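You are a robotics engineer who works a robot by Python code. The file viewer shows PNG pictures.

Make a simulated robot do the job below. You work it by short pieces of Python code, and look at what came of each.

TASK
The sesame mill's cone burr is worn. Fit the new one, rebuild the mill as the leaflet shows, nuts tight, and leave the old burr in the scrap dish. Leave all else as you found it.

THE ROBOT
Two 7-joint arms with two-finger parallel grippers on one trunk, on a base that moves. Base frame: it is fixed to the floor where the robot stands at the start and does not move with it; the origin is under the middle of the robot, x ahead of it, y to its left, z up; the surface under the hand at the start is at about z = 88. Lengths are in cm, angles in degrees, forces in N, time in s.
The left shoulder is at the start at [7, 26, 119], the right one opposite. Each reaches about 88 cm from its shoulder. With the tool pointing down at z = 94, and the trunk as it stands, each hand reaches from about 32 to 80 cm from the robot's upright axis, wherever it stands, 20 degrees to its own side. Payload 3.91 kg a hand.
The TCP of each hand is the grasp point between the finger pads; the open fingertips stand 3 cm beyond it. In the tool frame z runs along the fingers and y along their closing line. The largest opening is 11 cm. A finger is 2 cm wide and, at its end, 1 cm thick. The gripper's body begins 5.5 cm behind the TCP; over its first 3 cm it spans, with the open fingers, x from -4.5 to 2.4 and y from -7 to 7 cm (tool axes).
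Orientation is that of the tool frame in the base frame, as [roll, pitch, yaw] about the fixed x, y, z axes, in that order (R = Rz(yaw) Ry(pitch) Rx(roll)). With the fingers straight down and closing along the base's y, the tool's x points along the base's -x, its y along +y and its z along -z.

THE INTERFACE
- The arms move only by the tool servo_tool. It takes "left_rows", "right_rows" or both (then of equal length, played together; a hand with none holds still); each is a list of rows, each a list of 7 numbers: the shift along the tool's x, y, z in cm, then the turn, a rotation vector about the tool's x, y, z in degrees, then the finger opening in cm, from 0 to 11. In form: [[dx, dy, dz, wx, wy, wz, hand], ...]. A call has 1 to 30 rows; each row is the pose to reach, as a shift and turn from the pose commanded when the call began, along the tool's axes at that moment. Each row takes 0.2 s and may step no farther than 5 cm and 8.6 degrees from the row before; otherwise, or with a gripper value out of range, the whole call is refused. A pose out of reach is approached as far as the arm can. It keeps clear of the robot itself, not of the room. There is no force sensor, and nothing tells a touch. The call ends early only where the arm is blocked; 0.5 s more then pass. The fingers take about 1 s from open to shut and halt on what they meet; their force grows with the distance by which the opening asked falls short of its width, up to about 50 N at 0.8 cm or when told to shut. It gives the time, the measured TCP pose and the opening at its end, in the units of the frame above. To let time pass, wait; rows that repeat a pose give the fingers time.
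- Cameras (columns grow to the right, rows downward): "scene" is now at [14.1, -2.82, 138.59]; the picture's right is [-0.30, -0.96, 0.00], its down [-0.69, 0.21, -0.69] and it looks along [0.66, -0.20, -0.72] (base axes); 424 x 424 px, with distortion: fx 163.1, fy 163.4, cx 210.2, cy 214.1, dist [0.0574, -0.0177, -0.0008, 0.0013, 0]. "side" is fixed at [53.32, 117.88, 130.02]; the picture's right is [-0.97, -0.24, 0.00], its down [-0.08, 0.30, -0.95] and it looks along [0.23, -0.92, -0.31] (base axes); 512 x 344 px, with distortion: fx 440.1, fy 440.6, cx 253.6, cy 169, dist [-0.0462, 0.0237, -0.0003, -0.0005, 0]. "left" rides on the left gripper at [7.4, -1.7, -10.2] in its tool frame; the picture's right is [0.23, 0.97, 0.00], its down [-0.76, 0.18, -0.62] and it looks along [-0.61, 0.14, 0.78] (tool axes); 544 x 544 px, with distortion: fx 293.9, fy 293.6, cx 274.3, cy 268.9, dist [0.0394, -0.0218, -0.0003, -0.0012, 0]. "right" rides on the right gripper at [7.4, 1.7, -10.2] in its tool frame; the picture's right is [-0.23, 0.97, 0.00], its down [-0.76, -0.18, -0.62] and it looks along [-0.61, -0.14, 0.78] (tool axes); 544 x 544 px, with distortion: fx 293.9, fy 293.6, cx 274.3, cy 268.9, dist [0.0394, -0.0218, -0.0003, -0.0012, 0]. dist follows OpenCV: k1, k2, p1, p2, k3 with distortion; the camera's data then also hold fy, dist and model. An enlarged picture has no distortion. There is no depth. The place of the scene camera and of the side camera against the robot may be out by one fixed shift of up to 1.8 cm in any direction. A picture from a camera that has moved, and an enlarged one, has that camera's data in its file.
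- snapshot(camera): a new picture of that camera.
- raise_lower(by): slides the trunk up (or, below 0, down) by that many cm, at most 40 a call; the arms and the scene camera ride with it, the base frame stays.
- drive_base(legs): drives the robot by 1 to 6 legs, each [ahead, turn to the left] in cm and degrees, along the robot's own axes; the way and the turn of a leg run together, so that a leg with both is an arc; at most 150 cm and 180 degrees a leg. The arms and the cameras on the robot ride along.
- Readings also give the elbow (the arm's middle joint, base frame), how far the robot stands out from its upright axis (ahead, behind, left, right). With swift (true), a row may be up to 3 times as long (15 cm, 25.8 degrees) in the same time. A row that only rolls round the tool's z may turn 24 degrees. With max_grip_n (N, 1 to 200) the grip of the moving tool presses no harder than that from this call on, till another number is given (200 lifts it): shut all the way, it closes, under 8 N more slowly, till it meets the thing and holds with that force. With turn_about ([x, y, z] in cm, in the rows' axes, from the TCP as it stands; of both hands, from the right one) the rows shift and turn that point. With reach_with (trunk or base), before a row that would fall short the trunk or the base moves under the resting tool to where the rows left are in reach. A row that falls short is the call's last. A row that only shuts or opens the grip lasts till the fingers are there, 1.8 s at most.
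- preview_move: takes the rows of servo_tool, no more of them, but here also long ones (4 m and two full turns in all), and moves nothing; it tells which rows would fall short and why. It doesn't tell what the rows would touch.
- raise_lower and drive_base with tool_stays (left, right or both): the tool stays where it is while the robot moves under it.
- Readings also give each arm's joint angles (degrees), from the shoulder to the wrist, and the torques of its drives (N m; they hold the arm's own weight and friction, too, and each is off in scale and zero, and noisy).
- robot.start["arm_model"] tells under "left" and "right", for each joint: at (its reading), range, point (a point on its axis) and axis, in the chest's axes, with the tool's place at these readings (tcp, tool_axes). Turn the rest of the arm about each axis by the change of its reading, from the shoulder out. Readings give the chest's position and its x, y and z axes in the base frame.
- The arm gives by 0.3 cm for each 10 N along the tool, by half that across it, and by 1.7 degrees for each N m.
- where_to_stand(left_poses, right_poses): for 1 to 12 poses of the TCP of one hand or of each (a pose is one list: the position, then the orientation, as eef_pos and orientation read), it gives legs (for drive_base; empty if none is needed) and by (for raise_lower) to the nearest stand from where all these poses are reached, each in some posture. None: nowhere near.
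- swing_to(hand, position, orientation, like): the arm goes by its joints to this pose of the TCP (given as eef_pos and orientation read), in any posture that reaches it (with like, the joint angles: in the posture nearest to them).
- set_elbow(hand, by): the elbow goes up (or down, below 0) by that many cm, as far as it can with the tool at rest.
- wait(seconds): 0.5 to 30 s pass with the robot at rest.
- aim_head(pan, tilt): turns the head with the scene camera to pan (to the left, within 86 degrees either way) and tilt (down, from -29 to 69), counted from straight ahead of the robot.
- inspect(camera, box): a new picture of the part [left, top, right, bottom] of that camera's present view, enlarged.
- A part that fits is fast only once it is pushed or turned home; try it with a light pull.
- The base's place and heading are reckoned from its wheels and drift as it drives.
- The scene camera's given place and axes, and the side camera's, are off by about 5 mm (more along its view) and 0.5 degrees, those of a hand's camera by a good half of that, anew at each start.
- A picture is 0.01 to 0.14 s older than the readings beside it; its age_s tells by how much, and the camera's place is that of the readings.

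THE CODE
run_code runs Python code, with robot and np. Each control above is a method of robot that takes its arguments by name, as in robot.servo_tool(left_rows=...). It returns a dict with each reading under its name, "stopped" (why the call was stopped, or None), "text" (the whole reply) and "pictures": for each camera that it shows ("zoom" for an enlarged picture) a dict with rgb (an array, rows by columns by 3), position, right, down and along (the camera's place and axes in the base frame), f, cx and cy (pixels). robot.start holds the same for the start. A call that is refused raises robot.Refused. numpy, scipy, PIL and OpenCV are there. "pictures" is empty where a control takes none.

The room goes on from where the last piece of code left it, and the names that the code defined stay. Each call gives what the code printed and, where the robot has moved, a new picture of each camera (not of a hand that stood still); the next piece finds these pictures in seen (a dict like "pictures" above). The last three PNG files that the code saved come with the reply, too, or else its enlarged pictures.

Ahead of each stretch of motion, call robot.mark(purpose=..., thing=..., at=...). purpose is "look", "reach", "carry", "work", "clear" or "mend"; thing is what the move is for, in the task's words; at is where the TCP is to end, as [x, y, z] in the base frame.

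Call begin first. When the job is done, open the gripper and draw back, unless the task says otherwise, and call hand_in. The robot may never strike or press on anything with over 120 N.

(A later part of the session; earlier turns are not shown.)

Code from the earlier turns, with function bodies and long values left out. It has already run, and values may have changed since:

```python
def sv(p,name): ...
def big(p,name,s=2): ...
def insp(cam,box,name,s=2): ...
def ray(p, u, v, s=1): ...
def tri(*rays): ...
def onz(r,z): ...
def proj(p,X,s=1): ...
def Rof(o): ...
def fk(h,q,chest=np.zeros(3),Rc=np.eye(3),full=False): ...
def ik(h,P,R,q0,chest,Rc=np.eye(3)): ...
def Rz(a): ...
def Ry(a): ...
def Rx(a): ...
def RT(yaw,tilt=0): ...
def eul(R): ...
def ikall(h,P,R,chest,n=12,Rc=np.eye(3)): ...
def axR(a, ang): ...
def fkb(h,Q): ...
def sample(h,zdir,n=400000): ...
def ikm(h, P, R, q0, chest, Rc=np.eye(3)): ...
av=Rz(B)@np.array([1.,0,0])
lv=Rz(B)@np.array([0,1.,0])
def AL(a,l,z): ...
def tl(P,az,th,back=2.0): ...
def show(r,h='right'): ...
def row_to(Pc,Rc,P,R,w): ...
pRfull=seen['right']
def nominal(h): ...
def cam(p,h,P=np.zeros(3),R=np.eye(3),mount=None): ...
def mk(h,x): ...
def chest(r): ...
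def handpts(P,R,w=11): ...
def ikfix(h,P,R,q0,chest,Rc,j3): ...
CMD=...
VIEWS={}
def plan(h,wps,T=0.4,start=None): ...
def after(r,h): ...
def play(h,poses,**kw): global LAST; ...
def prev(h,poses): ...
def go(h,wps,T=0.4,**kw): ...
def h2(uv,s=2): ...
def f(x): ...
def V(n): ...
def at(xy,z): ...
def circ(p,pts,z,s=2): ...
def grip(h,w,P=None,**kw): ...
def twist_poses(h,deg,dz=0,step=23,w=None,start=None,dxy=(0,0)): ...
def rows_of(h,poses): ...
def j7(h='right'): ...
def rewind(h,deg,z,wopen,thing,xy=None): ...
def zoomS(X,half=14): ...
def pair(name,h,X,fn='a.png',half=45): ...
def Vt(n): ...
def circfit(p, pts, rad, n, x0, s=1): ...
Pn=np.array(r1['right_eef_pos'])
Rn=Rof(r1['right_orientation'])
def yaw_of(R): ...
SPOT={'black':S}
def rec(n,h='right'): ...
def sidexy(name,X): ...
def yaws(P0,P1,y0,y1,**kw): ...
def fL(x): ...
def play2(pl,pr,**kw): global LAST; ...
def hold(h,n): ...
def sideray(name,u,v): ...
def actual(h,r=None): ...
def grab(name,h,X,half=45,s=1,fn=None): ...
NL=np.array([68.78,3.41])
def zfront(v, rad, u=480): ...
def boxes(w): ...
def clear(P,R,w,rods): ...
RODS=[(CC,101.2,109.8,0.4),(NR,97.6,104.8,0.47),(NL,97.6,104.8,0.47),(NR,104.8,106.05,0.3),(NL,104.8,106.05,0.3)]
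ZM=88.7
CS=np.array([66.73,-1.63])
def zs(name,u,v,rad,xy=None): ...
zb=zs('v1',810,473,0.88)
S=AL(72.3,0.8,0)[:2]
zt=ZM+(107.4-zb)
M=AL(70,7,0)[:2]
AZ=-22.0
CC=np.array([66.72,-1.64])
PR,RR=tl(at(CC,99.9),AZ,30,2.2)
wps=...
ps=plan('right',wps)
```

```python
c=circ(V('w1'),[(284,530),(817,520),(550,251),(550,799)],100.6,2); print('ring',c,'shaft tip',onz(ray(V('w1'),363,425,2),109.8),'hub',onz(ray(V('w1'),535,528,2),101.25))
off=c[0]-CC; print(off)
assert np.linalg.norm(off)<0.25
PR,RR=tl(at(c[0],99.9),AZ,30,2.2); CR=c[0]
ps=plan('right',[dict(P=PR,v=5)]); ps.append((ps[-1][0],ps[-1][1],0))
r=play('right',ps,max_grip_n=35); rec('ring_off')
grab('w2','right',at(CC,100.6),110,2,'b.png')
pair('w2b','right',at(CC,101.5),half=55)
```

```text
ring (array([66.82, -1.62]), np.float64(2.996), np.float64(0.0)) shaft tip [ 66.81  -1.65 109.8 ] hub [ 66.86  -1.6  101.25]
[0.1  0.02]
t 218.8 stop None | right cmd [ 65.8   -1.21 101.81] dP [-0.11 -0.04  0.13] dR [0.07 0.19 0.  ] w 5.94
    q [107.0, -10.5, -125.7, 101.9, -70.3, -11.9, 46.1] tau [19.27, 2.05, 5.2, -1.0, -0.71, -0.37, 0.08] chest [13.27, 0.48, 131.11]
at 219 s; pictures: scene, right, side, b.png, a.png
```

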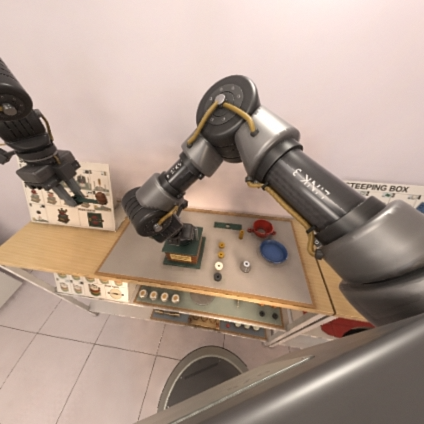

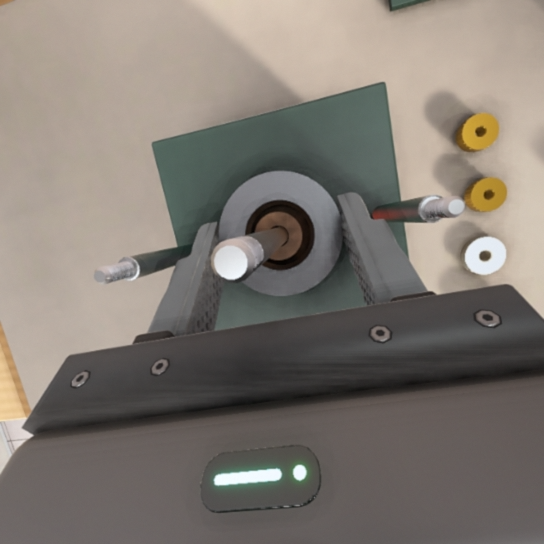

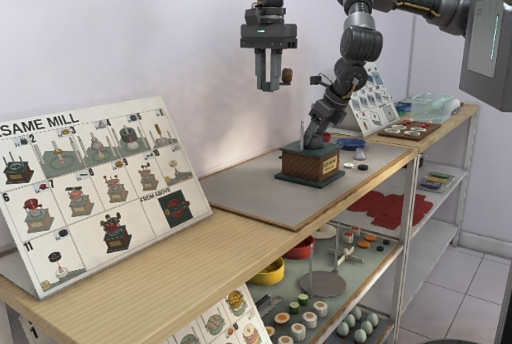

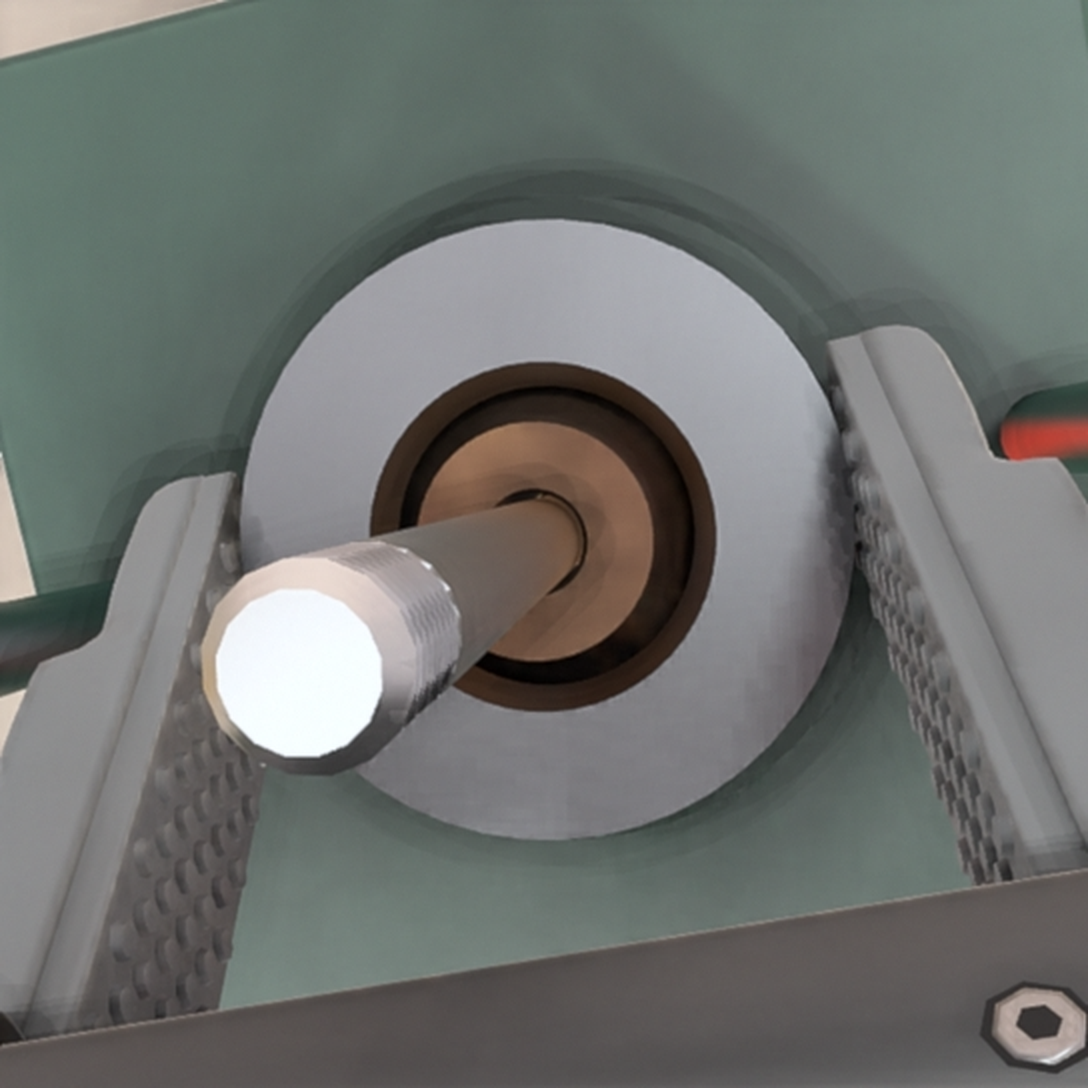

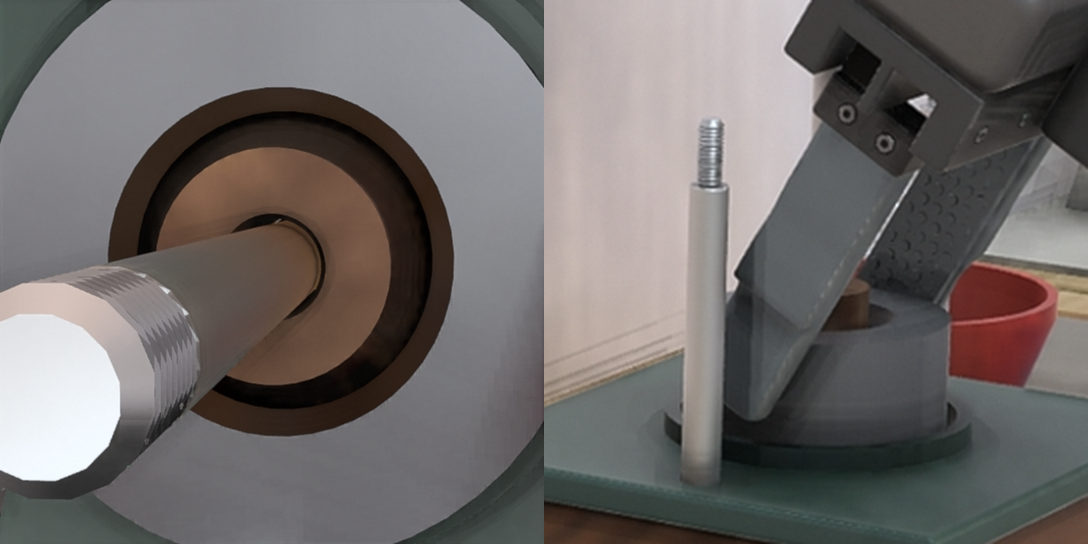

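```python
S=AL(65.8,0.5,0)[:2]; SPOT['ring']=S
def tw_(xy,z,az,th=30,back=2.2,**kw):
    P,R=tl(at(xy,z),az,th,back); return dict(P=P,R=R,**kw)
robot.mark(purpose='carry',thing='ring burr',at=tl(at(S,90.85),AZ+25,30,2.2)[0].tolist())
M=AL(64,8,0)[:2]
r=go('right',[tw_(CR,103,AZ,v=5),tw_(CR,114.5,AZ,v=10),tw_(M,113,AZ+18,v=18),tw_(S,104,AZ+25,v=20),tw_(S,93.2,AZ+25,v=20),tw_(S,90.9,AZ+25,v=5)])
grab('w3','right',at(S,91.5),110,1,'b.png')
q=zoomS(at(CC,101)); VIEWS['w3S']=q; big(q,'a.png',2)
```

```text
preview: every row is in reach
t 224.0 stop None | right cmd [ 60.01 -24.46  92.81] dP [-0.09  0.08  0.14] dR [-0.17 -0.01 -0.2 ] w 5.94
    q [86.9, 41.3, -123.4, 128.2, -56.2, -52.7, -11.5] tau [15.01, 0.17, 5.6, 3.1, 0.07, 0.1, 0.11] chest [13.38, 0.4, 131.1]
at 224 s; pictures: scene, right, side, b.png, a.png
```

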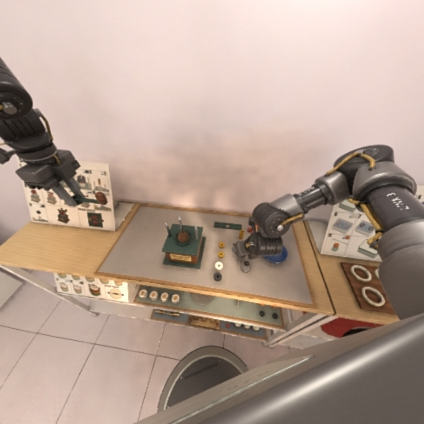

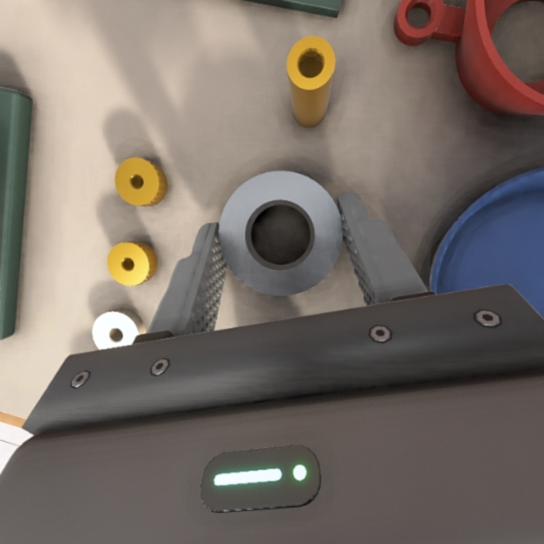

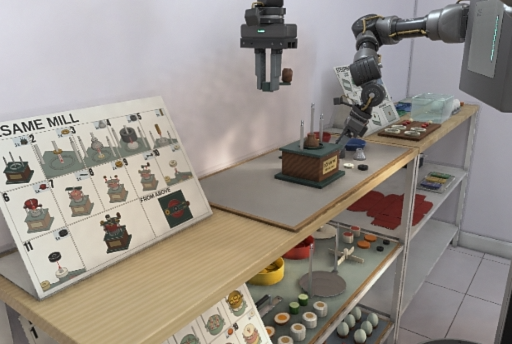

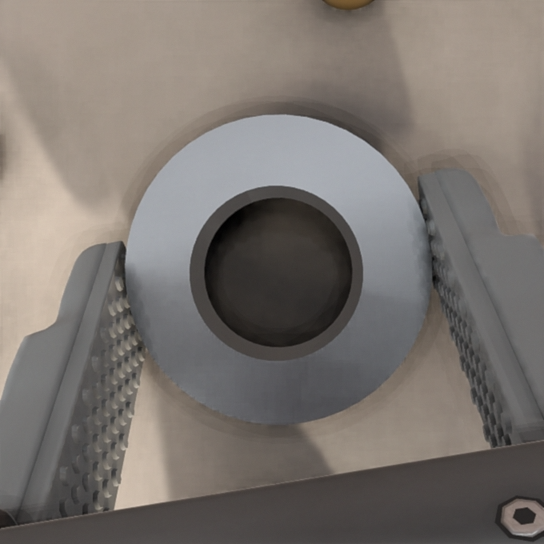

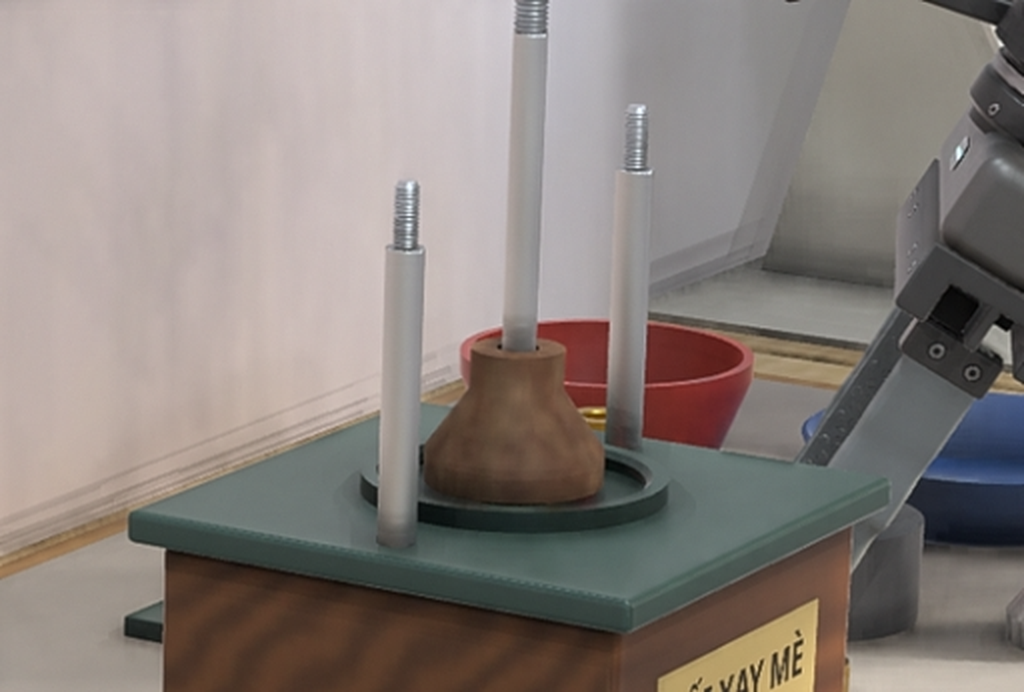

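```python
Pq,Rq=tl(at(S,90.72),AZ+25,30,2.2)
robot.mark(purpose='clear',thing='ring burr',at=Pq.tolist())
play('right',[(Pq,Rq,0),(Pq,Rq,7.0)]); rec('ring_set')
grab('w4','right',at(S,91.5),110,1,'c.png')
AB=AZ+28
CO=np.array([66.80,-1.63])
PO,RO=tl(at(CO,100.9),AB,30,2.5)
robot.mark(purpose='reach',thing='old cone burr',at=PO.tolist())
wps=[dict(P=Pq+[0,0,3.5],v=10),dict(P=AL(60,3,108),R=RO,v=22,w=4.5),dict(P=AL(55.5,15,111),v=22,w=3.2),dict(P=PO-9*RO[:,2],v=18),dict(P=PO-2.5*RO[:,2],v=9)]
ps=plan('right',wps); mc=min(min(clear(*p,RODS)) for p in ps); print(mc,clear(PO,RO,3.2,RODS))
assert mc>0.5
r=go('right',wps)
pair('o1','right',at(CC,101.2),half=60)
```

```text
t 224.9 stop None | right cmd [ 60.01 -24.46  92.63] dP [-0.12  0.09 -0.1 ] dR [-0.27  0.09  0.15] w 6.97
    q [86.1, 41.6, -123.2, 127.8, -55.1, -53.0, -13.3] tau [15.93, 0.8, 6.2, 3.58, 0.11, -0.47, -0.05] chest [13.43, 0.37, 131.08]
1.2 [np.float64(1.2), np.float64(1.22), np.float64(2.09), np.float64(1.37), np.float64(3.12)]
preview: right hand would fall short: row 6, 7 (row 6: joint 3, 4 at its end (1 is at the shoulder); short by 3.2 cm and 1.0 degrees; another posture of the arm reaches the last pose; with reach_with the robot looks for a place from which the rows are in reach)
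Traceback (most recent call last):
  File "code74", line 13, in <module>
    r=go('right',wps)
  File "code25", line 47, in go
    if 'short' in t: raise RuntimeError('would fall short')
                     ^^^^^^^^^^^^^^^^^^^^^^^^^^^^^^^^^^^^^^
RuntimeError: would fall short
at 225 s; pictures: scene, right, side, c.png
```

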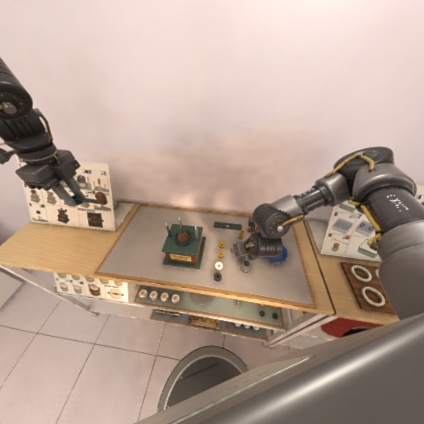

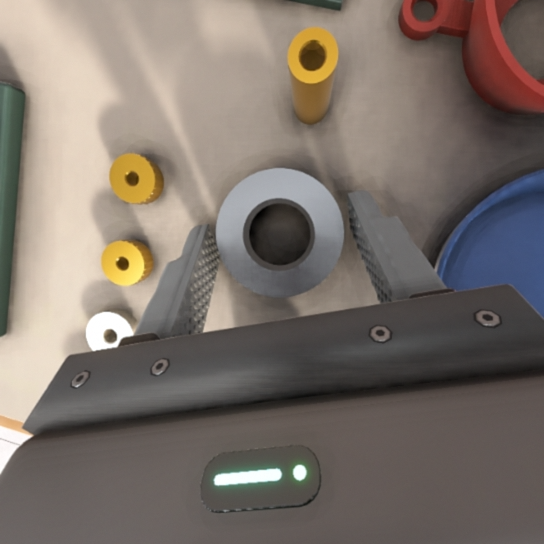

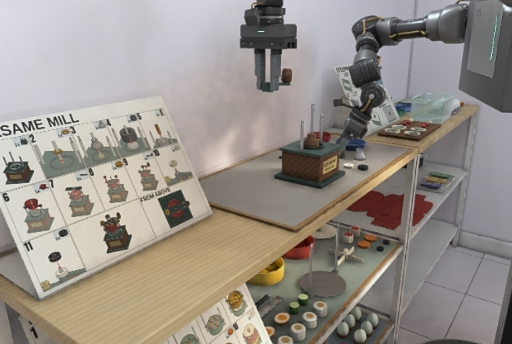

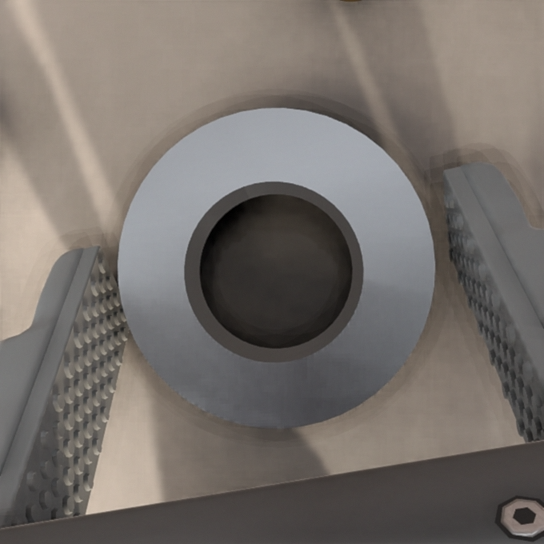

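```python
wps=[dict(P=Pq+[0,0,3.5],v=10),dict(P=AL(65,5,107),R=RO,v=22,w=4.5),dict(P=AL(60.5,15,112.5),v=22,w=3.2),dict(P=PO-8*RO[:,2],v=18),dict(P=PO-2.5*RO[:,2],v=9)]
ps=plan('right',wps); mc=min(min(clear(*p,RODS)) for p in ps); print(mc)
assert mc>0.5
r=go('right',wps)
pair('o1','right',at(CC,101.2),half=60)
```

```text
1.2
preview: every row is in reach
t 228.2 stop None | right cmd [ 64.31  -1.89 105.23] dP [ 0.04  0.15 -0.12] dR [ 0.1  -0.09 -0.15] w 3.25
    q [108.7, 1.3, -118.7, 116.2, -67.1, -23.2, 20.7] tau [18.83, 1.6, 5.98, -0.38, -0.43, -0.5, 0.08] chest [13.27, 0.43, 130.86]
at 228 s; pictures: scene, right, side, a.png
```

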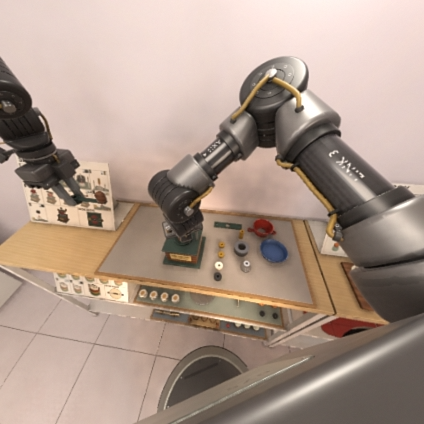

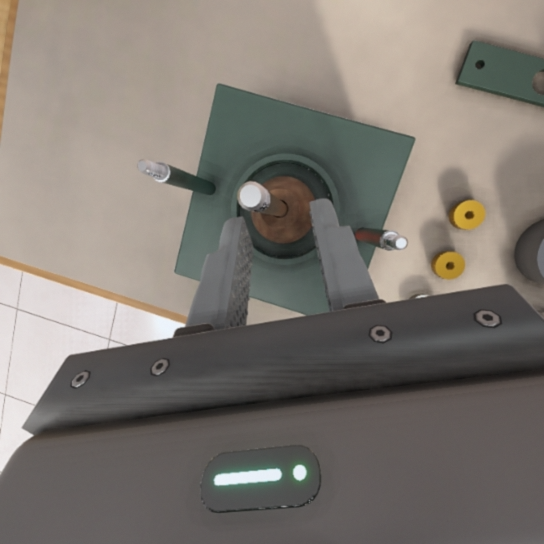

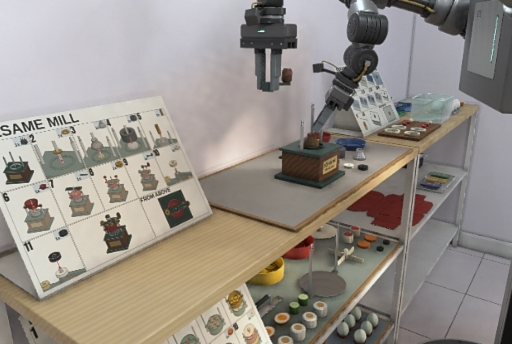

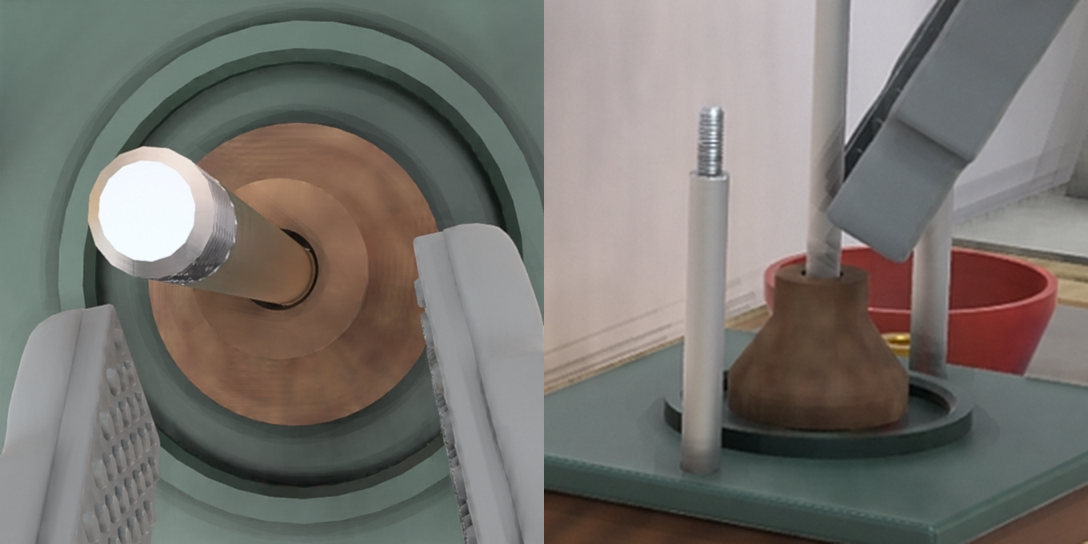

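```python
c=circ(V('o1'),[(368,268),(279,178),(279,359),(200,312)],101.25,1); print('hub',c,'tip',onz(ray(V('o1'),146,209),109.8))
print('hub top',zs('o1',822,282,1.1),'hub bottom',zs('o1',820,322,1.1),'burr bottom',zs('o1',818,431,2.1),'post foot',zs('o1',700,475,0.47,NL))
CO=c[0]; print(CO-CC); assert np.linalg.norm(CO-CC)<0.3
PO,RO=tl(at(CO,100.9),AB,30,2.5)
ps=plan('right',[dict(P=PO,v=5)]); ps.append((ps[-1][0],ps[-1][1],0))
r=play('right',ps,max_grip_n=35); rec('old_off'); print(actual('right')[0])
pair('o2','right',at(CC,101.2),half=60)
```

```text
hub (array([66.77, -1.57]), np.float64(1.102), np.float64(0.007)) tip [ 66.77  -1.62 109.8 ]
hub top 101.32 hub bottom 100.37 burr bottom 98.04 post foot 97.77
[0.05 0.07]
t 230.4 stop None | right cmd [ 65.53  -1.7  103.07] dP [-0.02  0.02  0.15] dR [ 0.01 -0.1  -0.2 ] w 2.08
    q [106.0, 1.4, -120.0, 112.7, -65.6, -24.9, 17.1] tau [17.37, 0.55, 5.69, -0.28, -0.1, -0.16, 0.04] chest [13.27, 0.43, 130.87]
[ 65.51  -1.68 103.18]
at 230 s; pictures: scene, right, side, a.png
```

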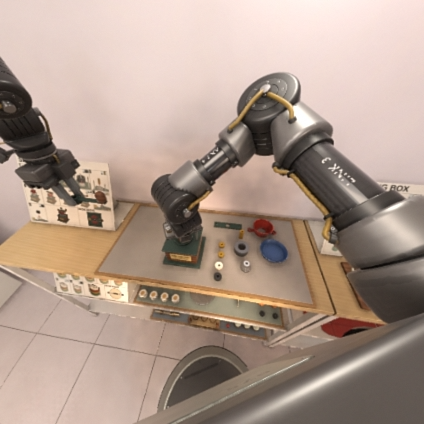

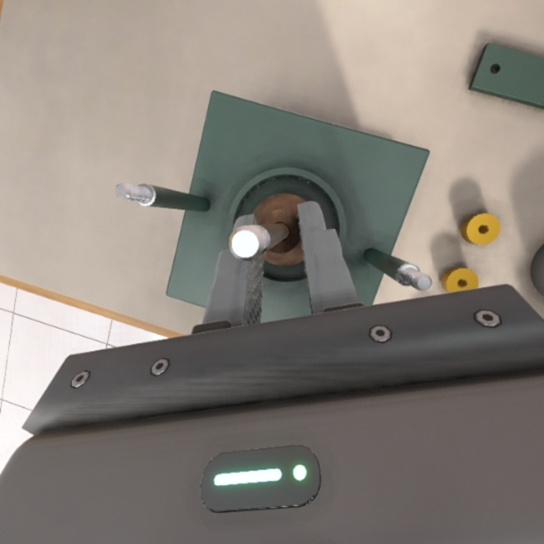

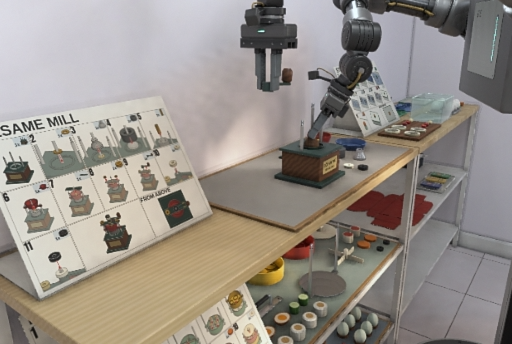

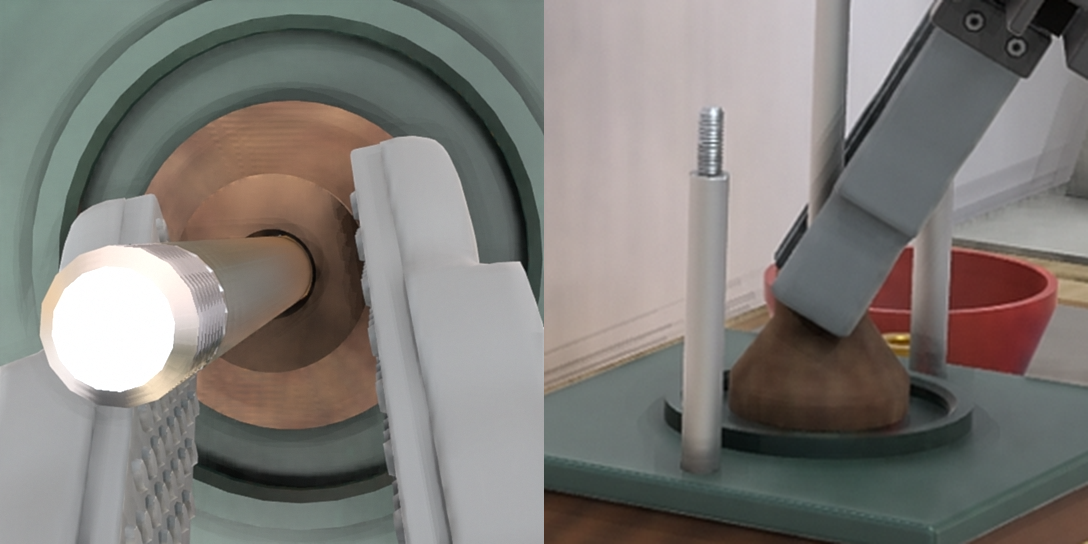

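```python
pd=cam(pRfull,'right',Pn,Rn)
for z in (90.9,91.2): print('dish',circ(pd,[(252,130),(337,130),(294,85),(294,176)],z,1))
DISH=circ(pd,[(252,130),(337,130),(294,85),(294,176)],91.1,1)[0]; print(DISH@av[:2],DISH@lv[:2])
robot.mark(purpose='carry',thing='old cone burr',at=tl(at(DISH,92),AZ+60,30,2.5)[0].tolist())
r=go('right',[dict(P=PO+[0,0,3],v=5),dict(P=PO+[0,0,13.2],v=8)])
grab('o3','right',at(CC,114.4),60,1,'c.png')
q=zoomS(at(CC,104.5)); VIEWS['o3S']=q; big(q,'a.png',2)
q=zoomS(at(CC,111)); VIEWS['o3bS']=q; big(q,'b.png',2)
```

```text
dish (array([ 56.63, -36.59]), np.float64(5.35), np.float64(0.026))
dish (array([ 56.56, -36.6 ]), np.float64(5.31), np.float64(0.026))
66.21534823409279 -12.503968870755177
preview: every row is in reach
t 233.2 stop None | right cmd [ 65.53  -1.7  116.27] dP [ 0.02 -0.24  0.  ] dR [-0.1   0.09 -0.15] w 2.07
    q [120.7, 5.6, -111.3, 116.1, -69.3, -8.9, 16.4] tau [19.15, 2.71, 6.92, -2.5, -0.51, -0.6, 0.02] chest [13.36, 0.4, 131.1]
at 233 s; pictures: scene, right, side, c.png, a.png, b.png
```

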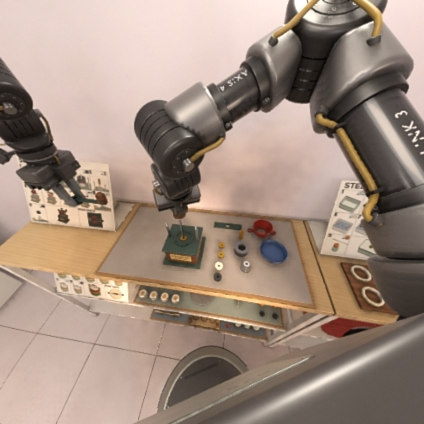

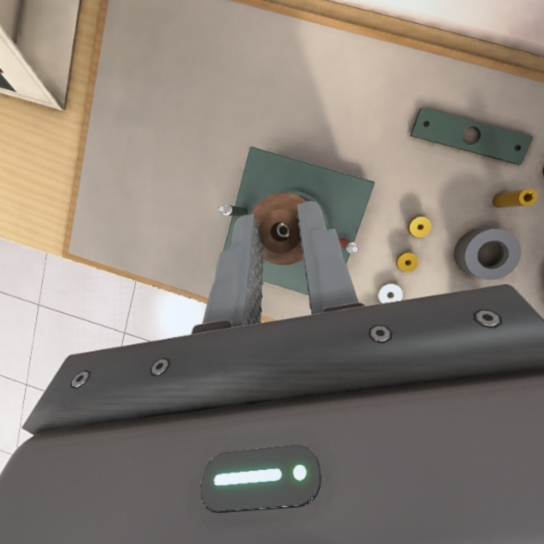

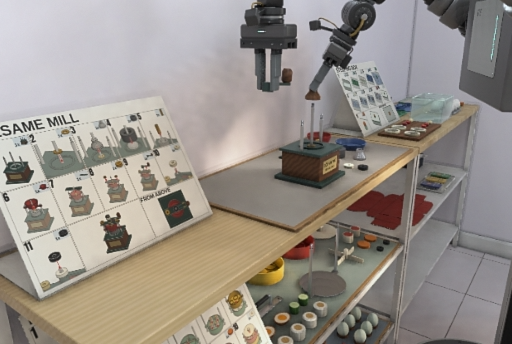

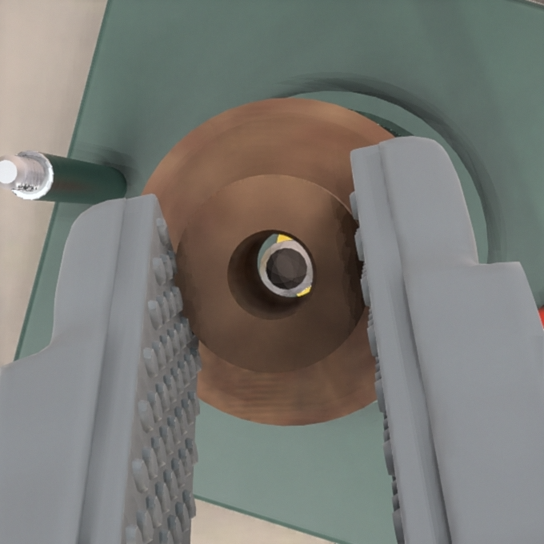

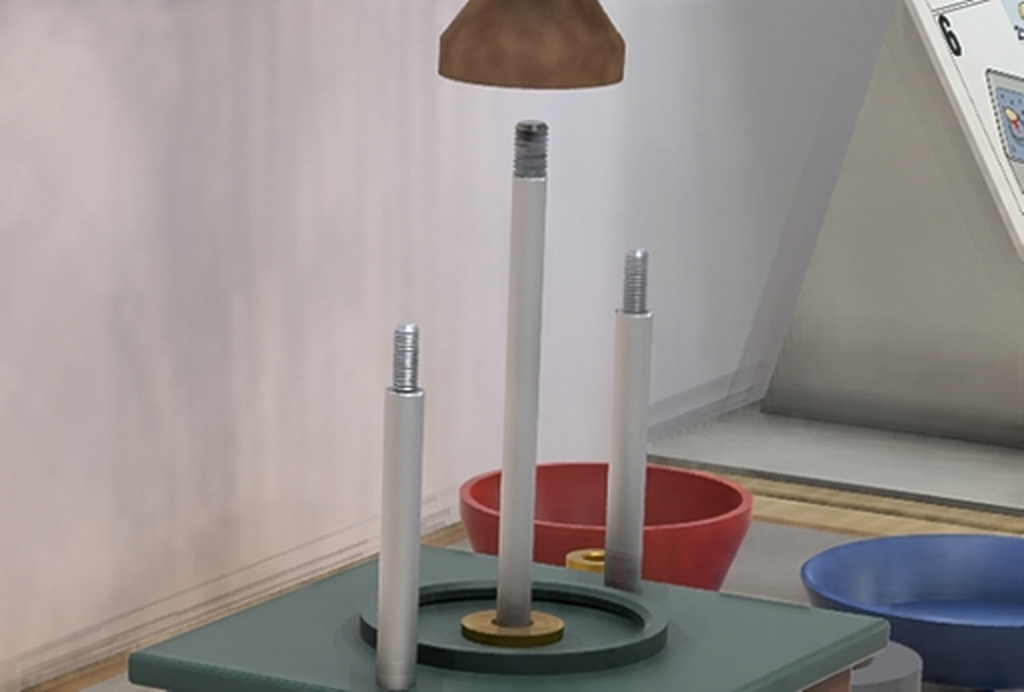

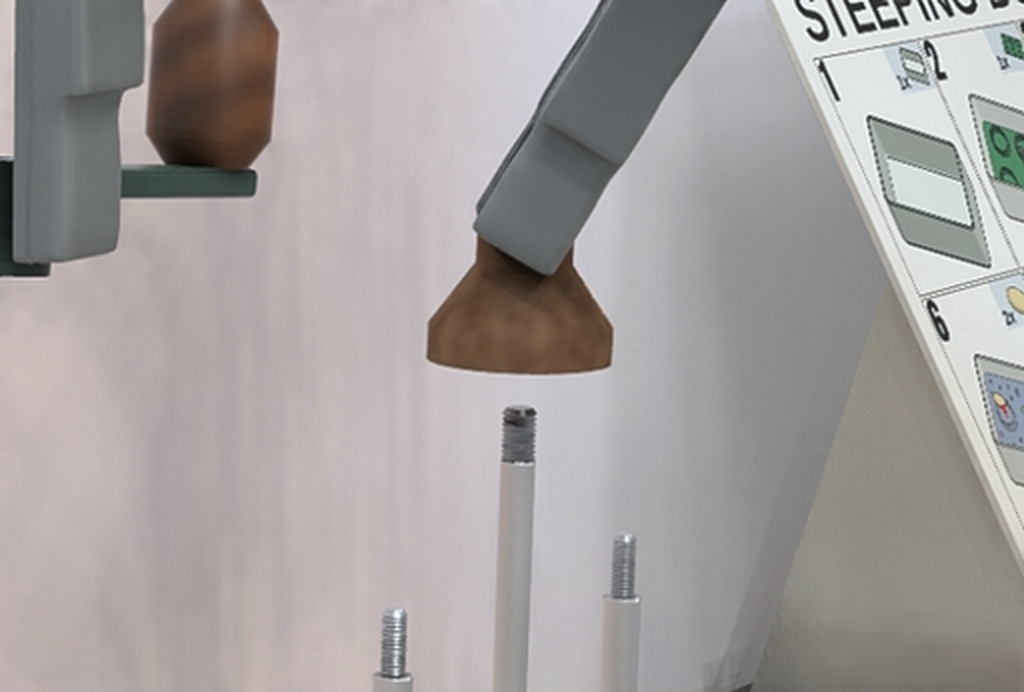

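```python
AD=AZ+62
def tb(xy,z,az,**kw): return tw_(xy,z,az,30,2.5,**kw)
M=AL(66,2,0)[:2]
r=go('right',[tb(M,113,AZ+48,v=20),tb(DISH,103,AD,v=20),tb(DISH,94.5,AD,v=18),tb(DISH,92.15,AD,v=5)])
grab('o4','right',at(DISH,92),110,1,'b.png')
q=zoomS(at(DISH,92)); big(q,'a.png',1.5)
```

```text
preview: every row is in reach
t 236.9 stop None | right cmd [ 55.62 -37.4   94.32] dP [ 0.28 -0.11  0.07] dR [-0.26 -0.22  0.1 ] w 2.0
    q [91.7, 81.0, -126.8, 124.1, -28.2, -16.9, -98.6] tau [6.95, -1.82, 5.2, 2.7, 0.52, 0.29, 0.03] chest [13.25, 0.47, 130.78]
at 237 s; pictures: scene, right, side, b.png, a.png
```

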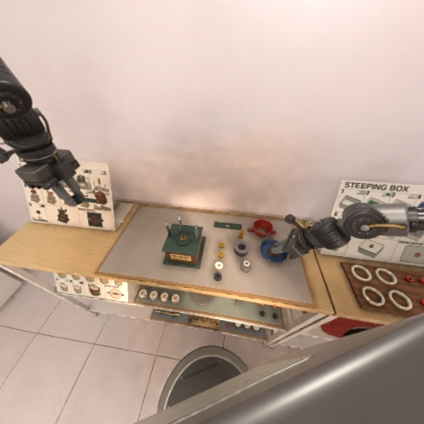

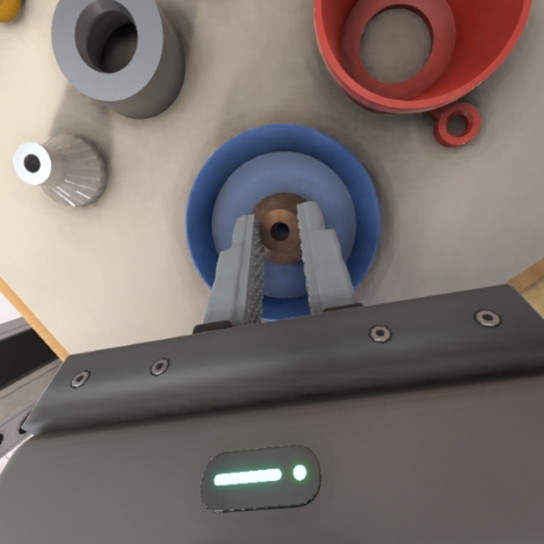

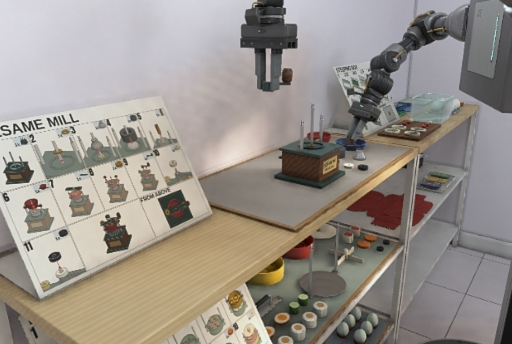

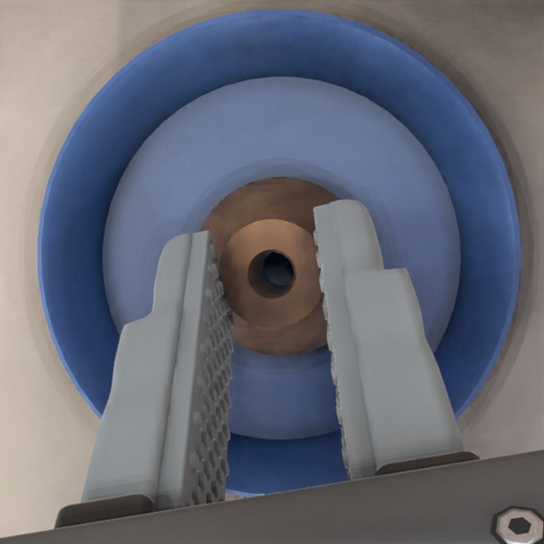

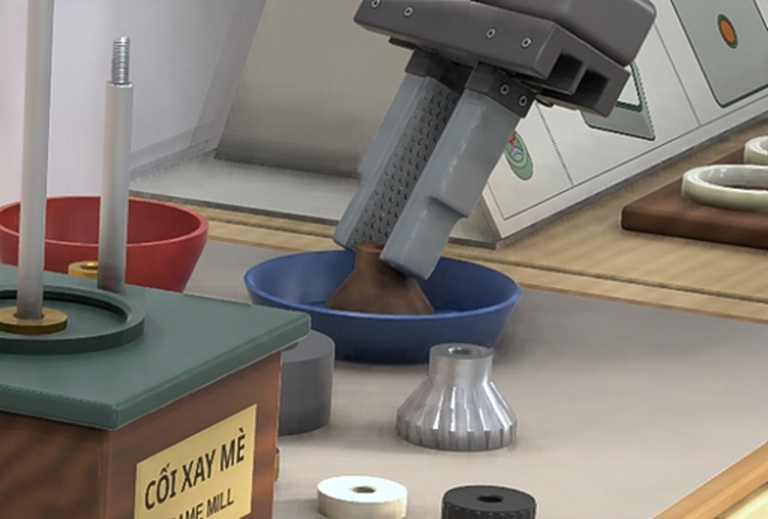

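```python
Pq,Rq=tl(at(DISH,91.98),AD,30,2.5)
robot.mark(purpose='clear',thing='old cone burr',at=Pq.tolist())
play('right',[(Pq,Rq,0),(Pq,Rq,3.3)])
grab('o5','right',at(DISH,92),110,1,'b.png')
NB=np.array([53.40,-23.30]); AN=AZ+75
PN,RN=tl(at(NB,91.72),AN,30,2.5)
robot.mark(purpose='reach',thing='new cone burr',at=PN.tolist())
wps=[dict(P=Pq+[0,0,3.5],v=10),dict(P=PN-6*RN[:,2],R=RN,v=16),dict(P=PN-2.5*RN[:,2],v=8)]
r=go('right',wps)
pair('n1','right',at(NB,92),half=60)
```

```text
t 237.7 stop None | right cmd [ 55.62 -37.4   94.15] dP [ 0.13 -0.14 -0.1 ] dR [-0.26 -0.09  0.05] w 3.3
    q [91.0, 80.7, -127.1, 123.9, -27.3, -17.2, -99.1] tau [9.0, -0.1, 7.0, 2.71, 0.96, 0.23, 0.04] chest [13.44, 0.41, 130.86]
preview: every row is in reach
t 240.0 stop None | right cmd [ 51.9  -25.3   96.05] dP [-0.07  0.17 -0.08] dR [-0.24 -0.15 -0.25] w 3.3
    q [86.2, 67.1, -121.3, 137.9, -32.4, -30.7, -90.4] tau [10.15, 0.64, 6.3, 3.54, 0.86, 0.15, 0.03] chest [13.42, 0.41, 130.87]
at 240 s; pictures: scene, right, side, b.png, a.png
```

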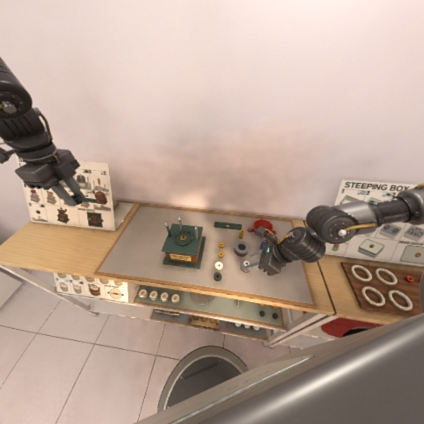

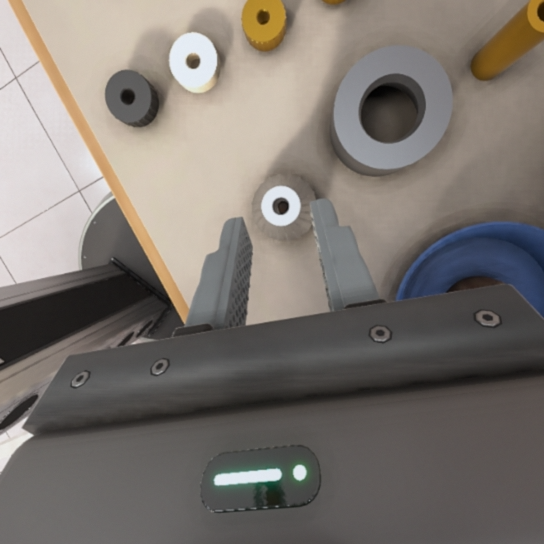

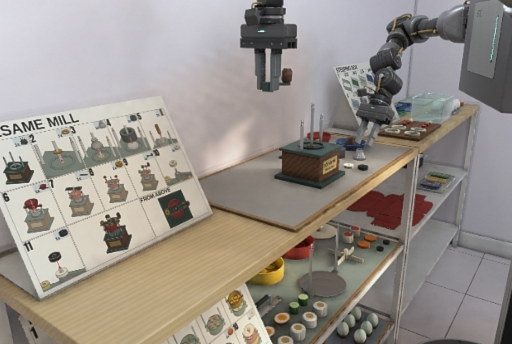

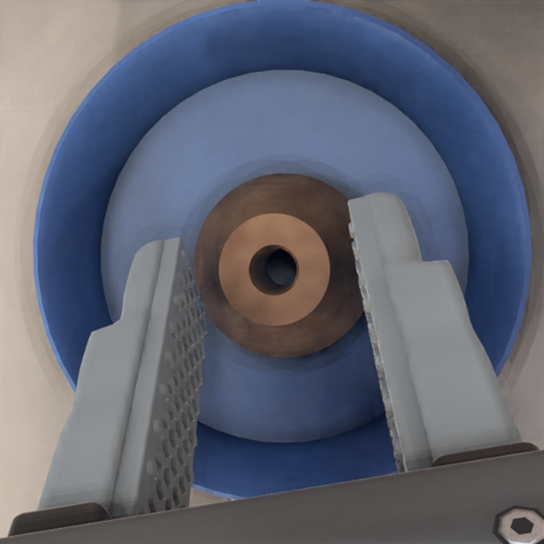

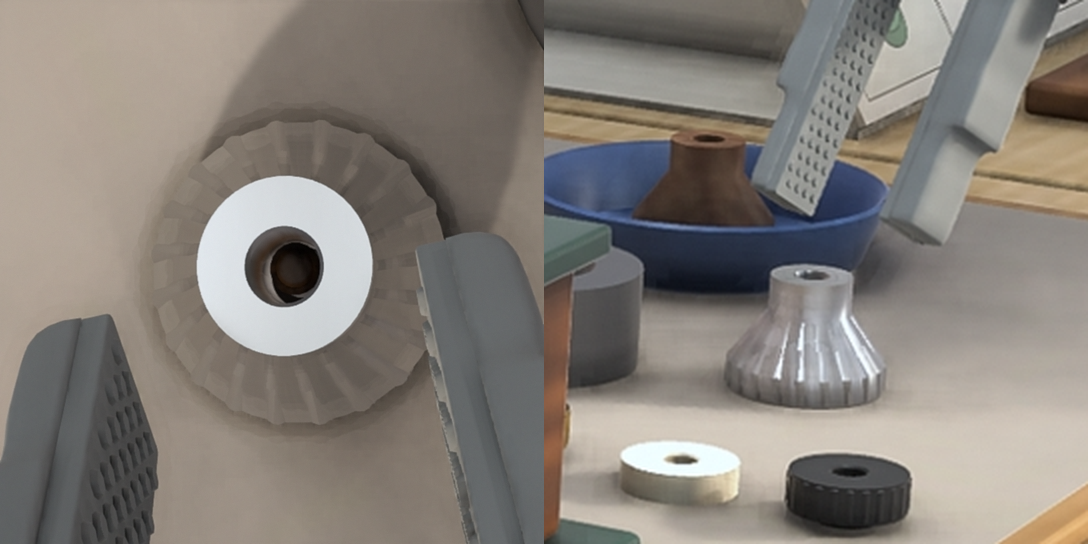

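```python
pts=[(197,268),(372,264),(284,176),(284,356)]
X,e=tri(sideray('n1',812,275),ray(V('n1'),285,266)); print(X,e)
print(circfit(V('n1'),pts,1.10,(0,0,1),at(NB,92)),circ(V('n1'),pts,92.03,1))
NB=circ(V('n1'),pts,92.03,1)[0]; assert np.linalg.norm(NB-[53.4,-23.3])<0.4
PN,RN=tl(at(NB,91.68),AN,30,2.5)
ps=plan('right',[dict(P=PN,v=5)]); ps.append((ps[-1][0],ps[-1][1],0))
r=play('right',ps,max_grip_n=35); print(actual('right')[0])
pair('n2','right',at(NB,92),half=60)
```

```text
[ 53.5  -23.23  92.08] [0.03, 0.03]
(array([ 53.51, -23.2 ,  91.87]), np.float64(0.002)) (array([ 53.51, -23.22]), np.float64(1.09), np.float64(0.002))
t 242.5 stop None | right cmd [ 52.76 -24.22  93.85] dP [ 0.02 -0.2   0.1 ] dR [-0.16 -0.21  0.05] w 2.0
    q [82.0, 64.4, -120.7, 134.2, -28.7, -31.2, -93.5] tau [10.59, 1.02, 5.55, 2.97, 0.66, -0.06, -0.02] chest [13.42, 0.43, 130.87]
[ 52.77 -24.37  93.92]
at 243 s; pictures: scene, right, side, a.png
```

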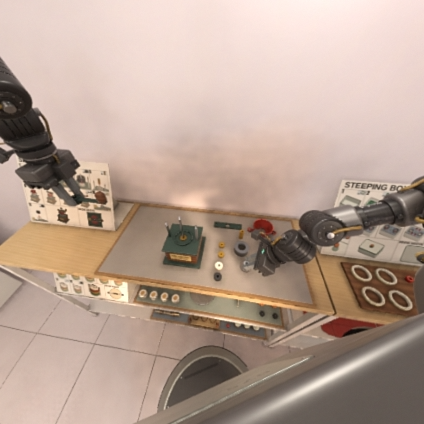

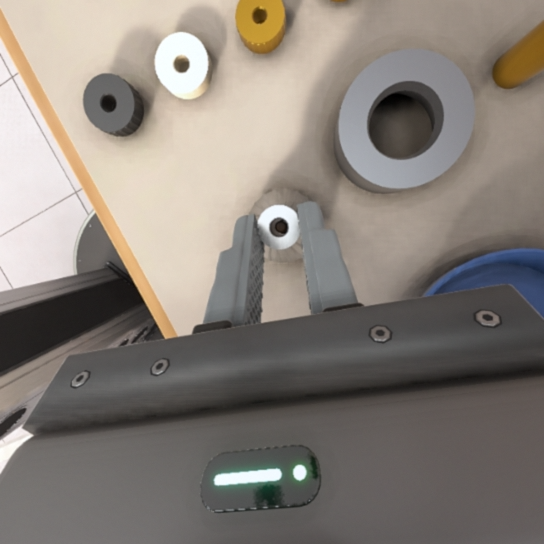

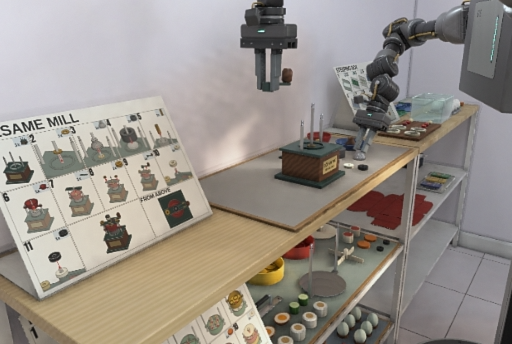

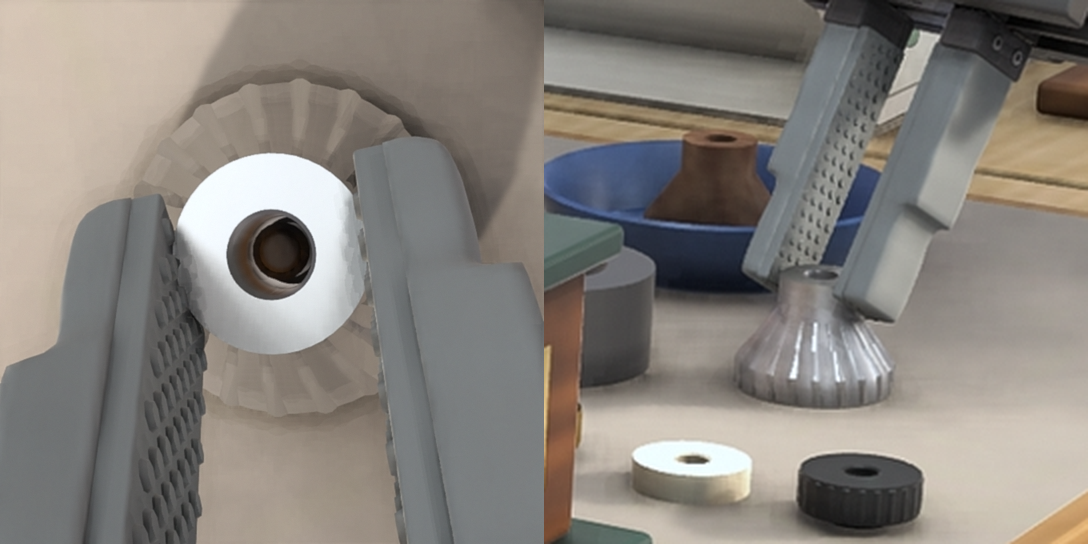

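```python
upT=RN.T@np.array([0,0,1.])
hn,e=circfit(Vt('n2'),[(271,153),(271,354),(174,258),(200,184),(340,180),(205,326),(335,330)],1.10,upT,(0,0,2)); print('new hub in tool',hn,e)
ho,e=circfit(Vt('o3'),[(272,175),(272,373),(176,275),(203,204),(341,203),(205,345),(338,348)],1.10,upT,(0,0,2)); print('old hub in tool',ho,e)
CT=np.array([66.77,-1.62])
def burr_tcp(xy,ztop,R): return at(xy,ztop)-R@hn
robot.mark(purpose='carry',thing='new cone burr',at=burr_tcp(CT,101.35,RO).tolist())
Rm=RT(AZ+55+180,30)
wps=[dict(P=PN+[0,0,3],v=8),dict(P=burr_tcp(AL(62,2,0)[:2],108,RN),R=RT(AZ+65+180,30),v=20),dict(P=burr_tcp(AL(62.5,12,0)[:2],115.5,Rm),R=RT(AZ+48+180,30),v=20),dict(P=burr_tcp(CT,116,RO),R=RO,v=16),dict(P=burr_tcp(CT,113.8,RO),v=5)]
r=go('right',wps)
pair('n3','right',at(CC,112),half=45)
```

```text
new hub in tool [0.24 0.   2.46] 0.008
old hub in tool [-0.03  0.    2.45] 0.007
preview: every row is in reach
t 246.4 stop None | right cmd [ 65.34  -1.77 115.81] dP [-0.08  0.02  0.09] dR [-0.27  0.07  0.25] w 2.0
    q [122.4, 4.4, -113.5, 116.7, -66.6, -8.5, 17.4] tau [18.88, 3.31, 6.71, -2.39, -0.53, -0.51, 0.01] chest [13.45, 0.45, 130.9]
at 246 s; pictures: scene, right, side, a.png
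```

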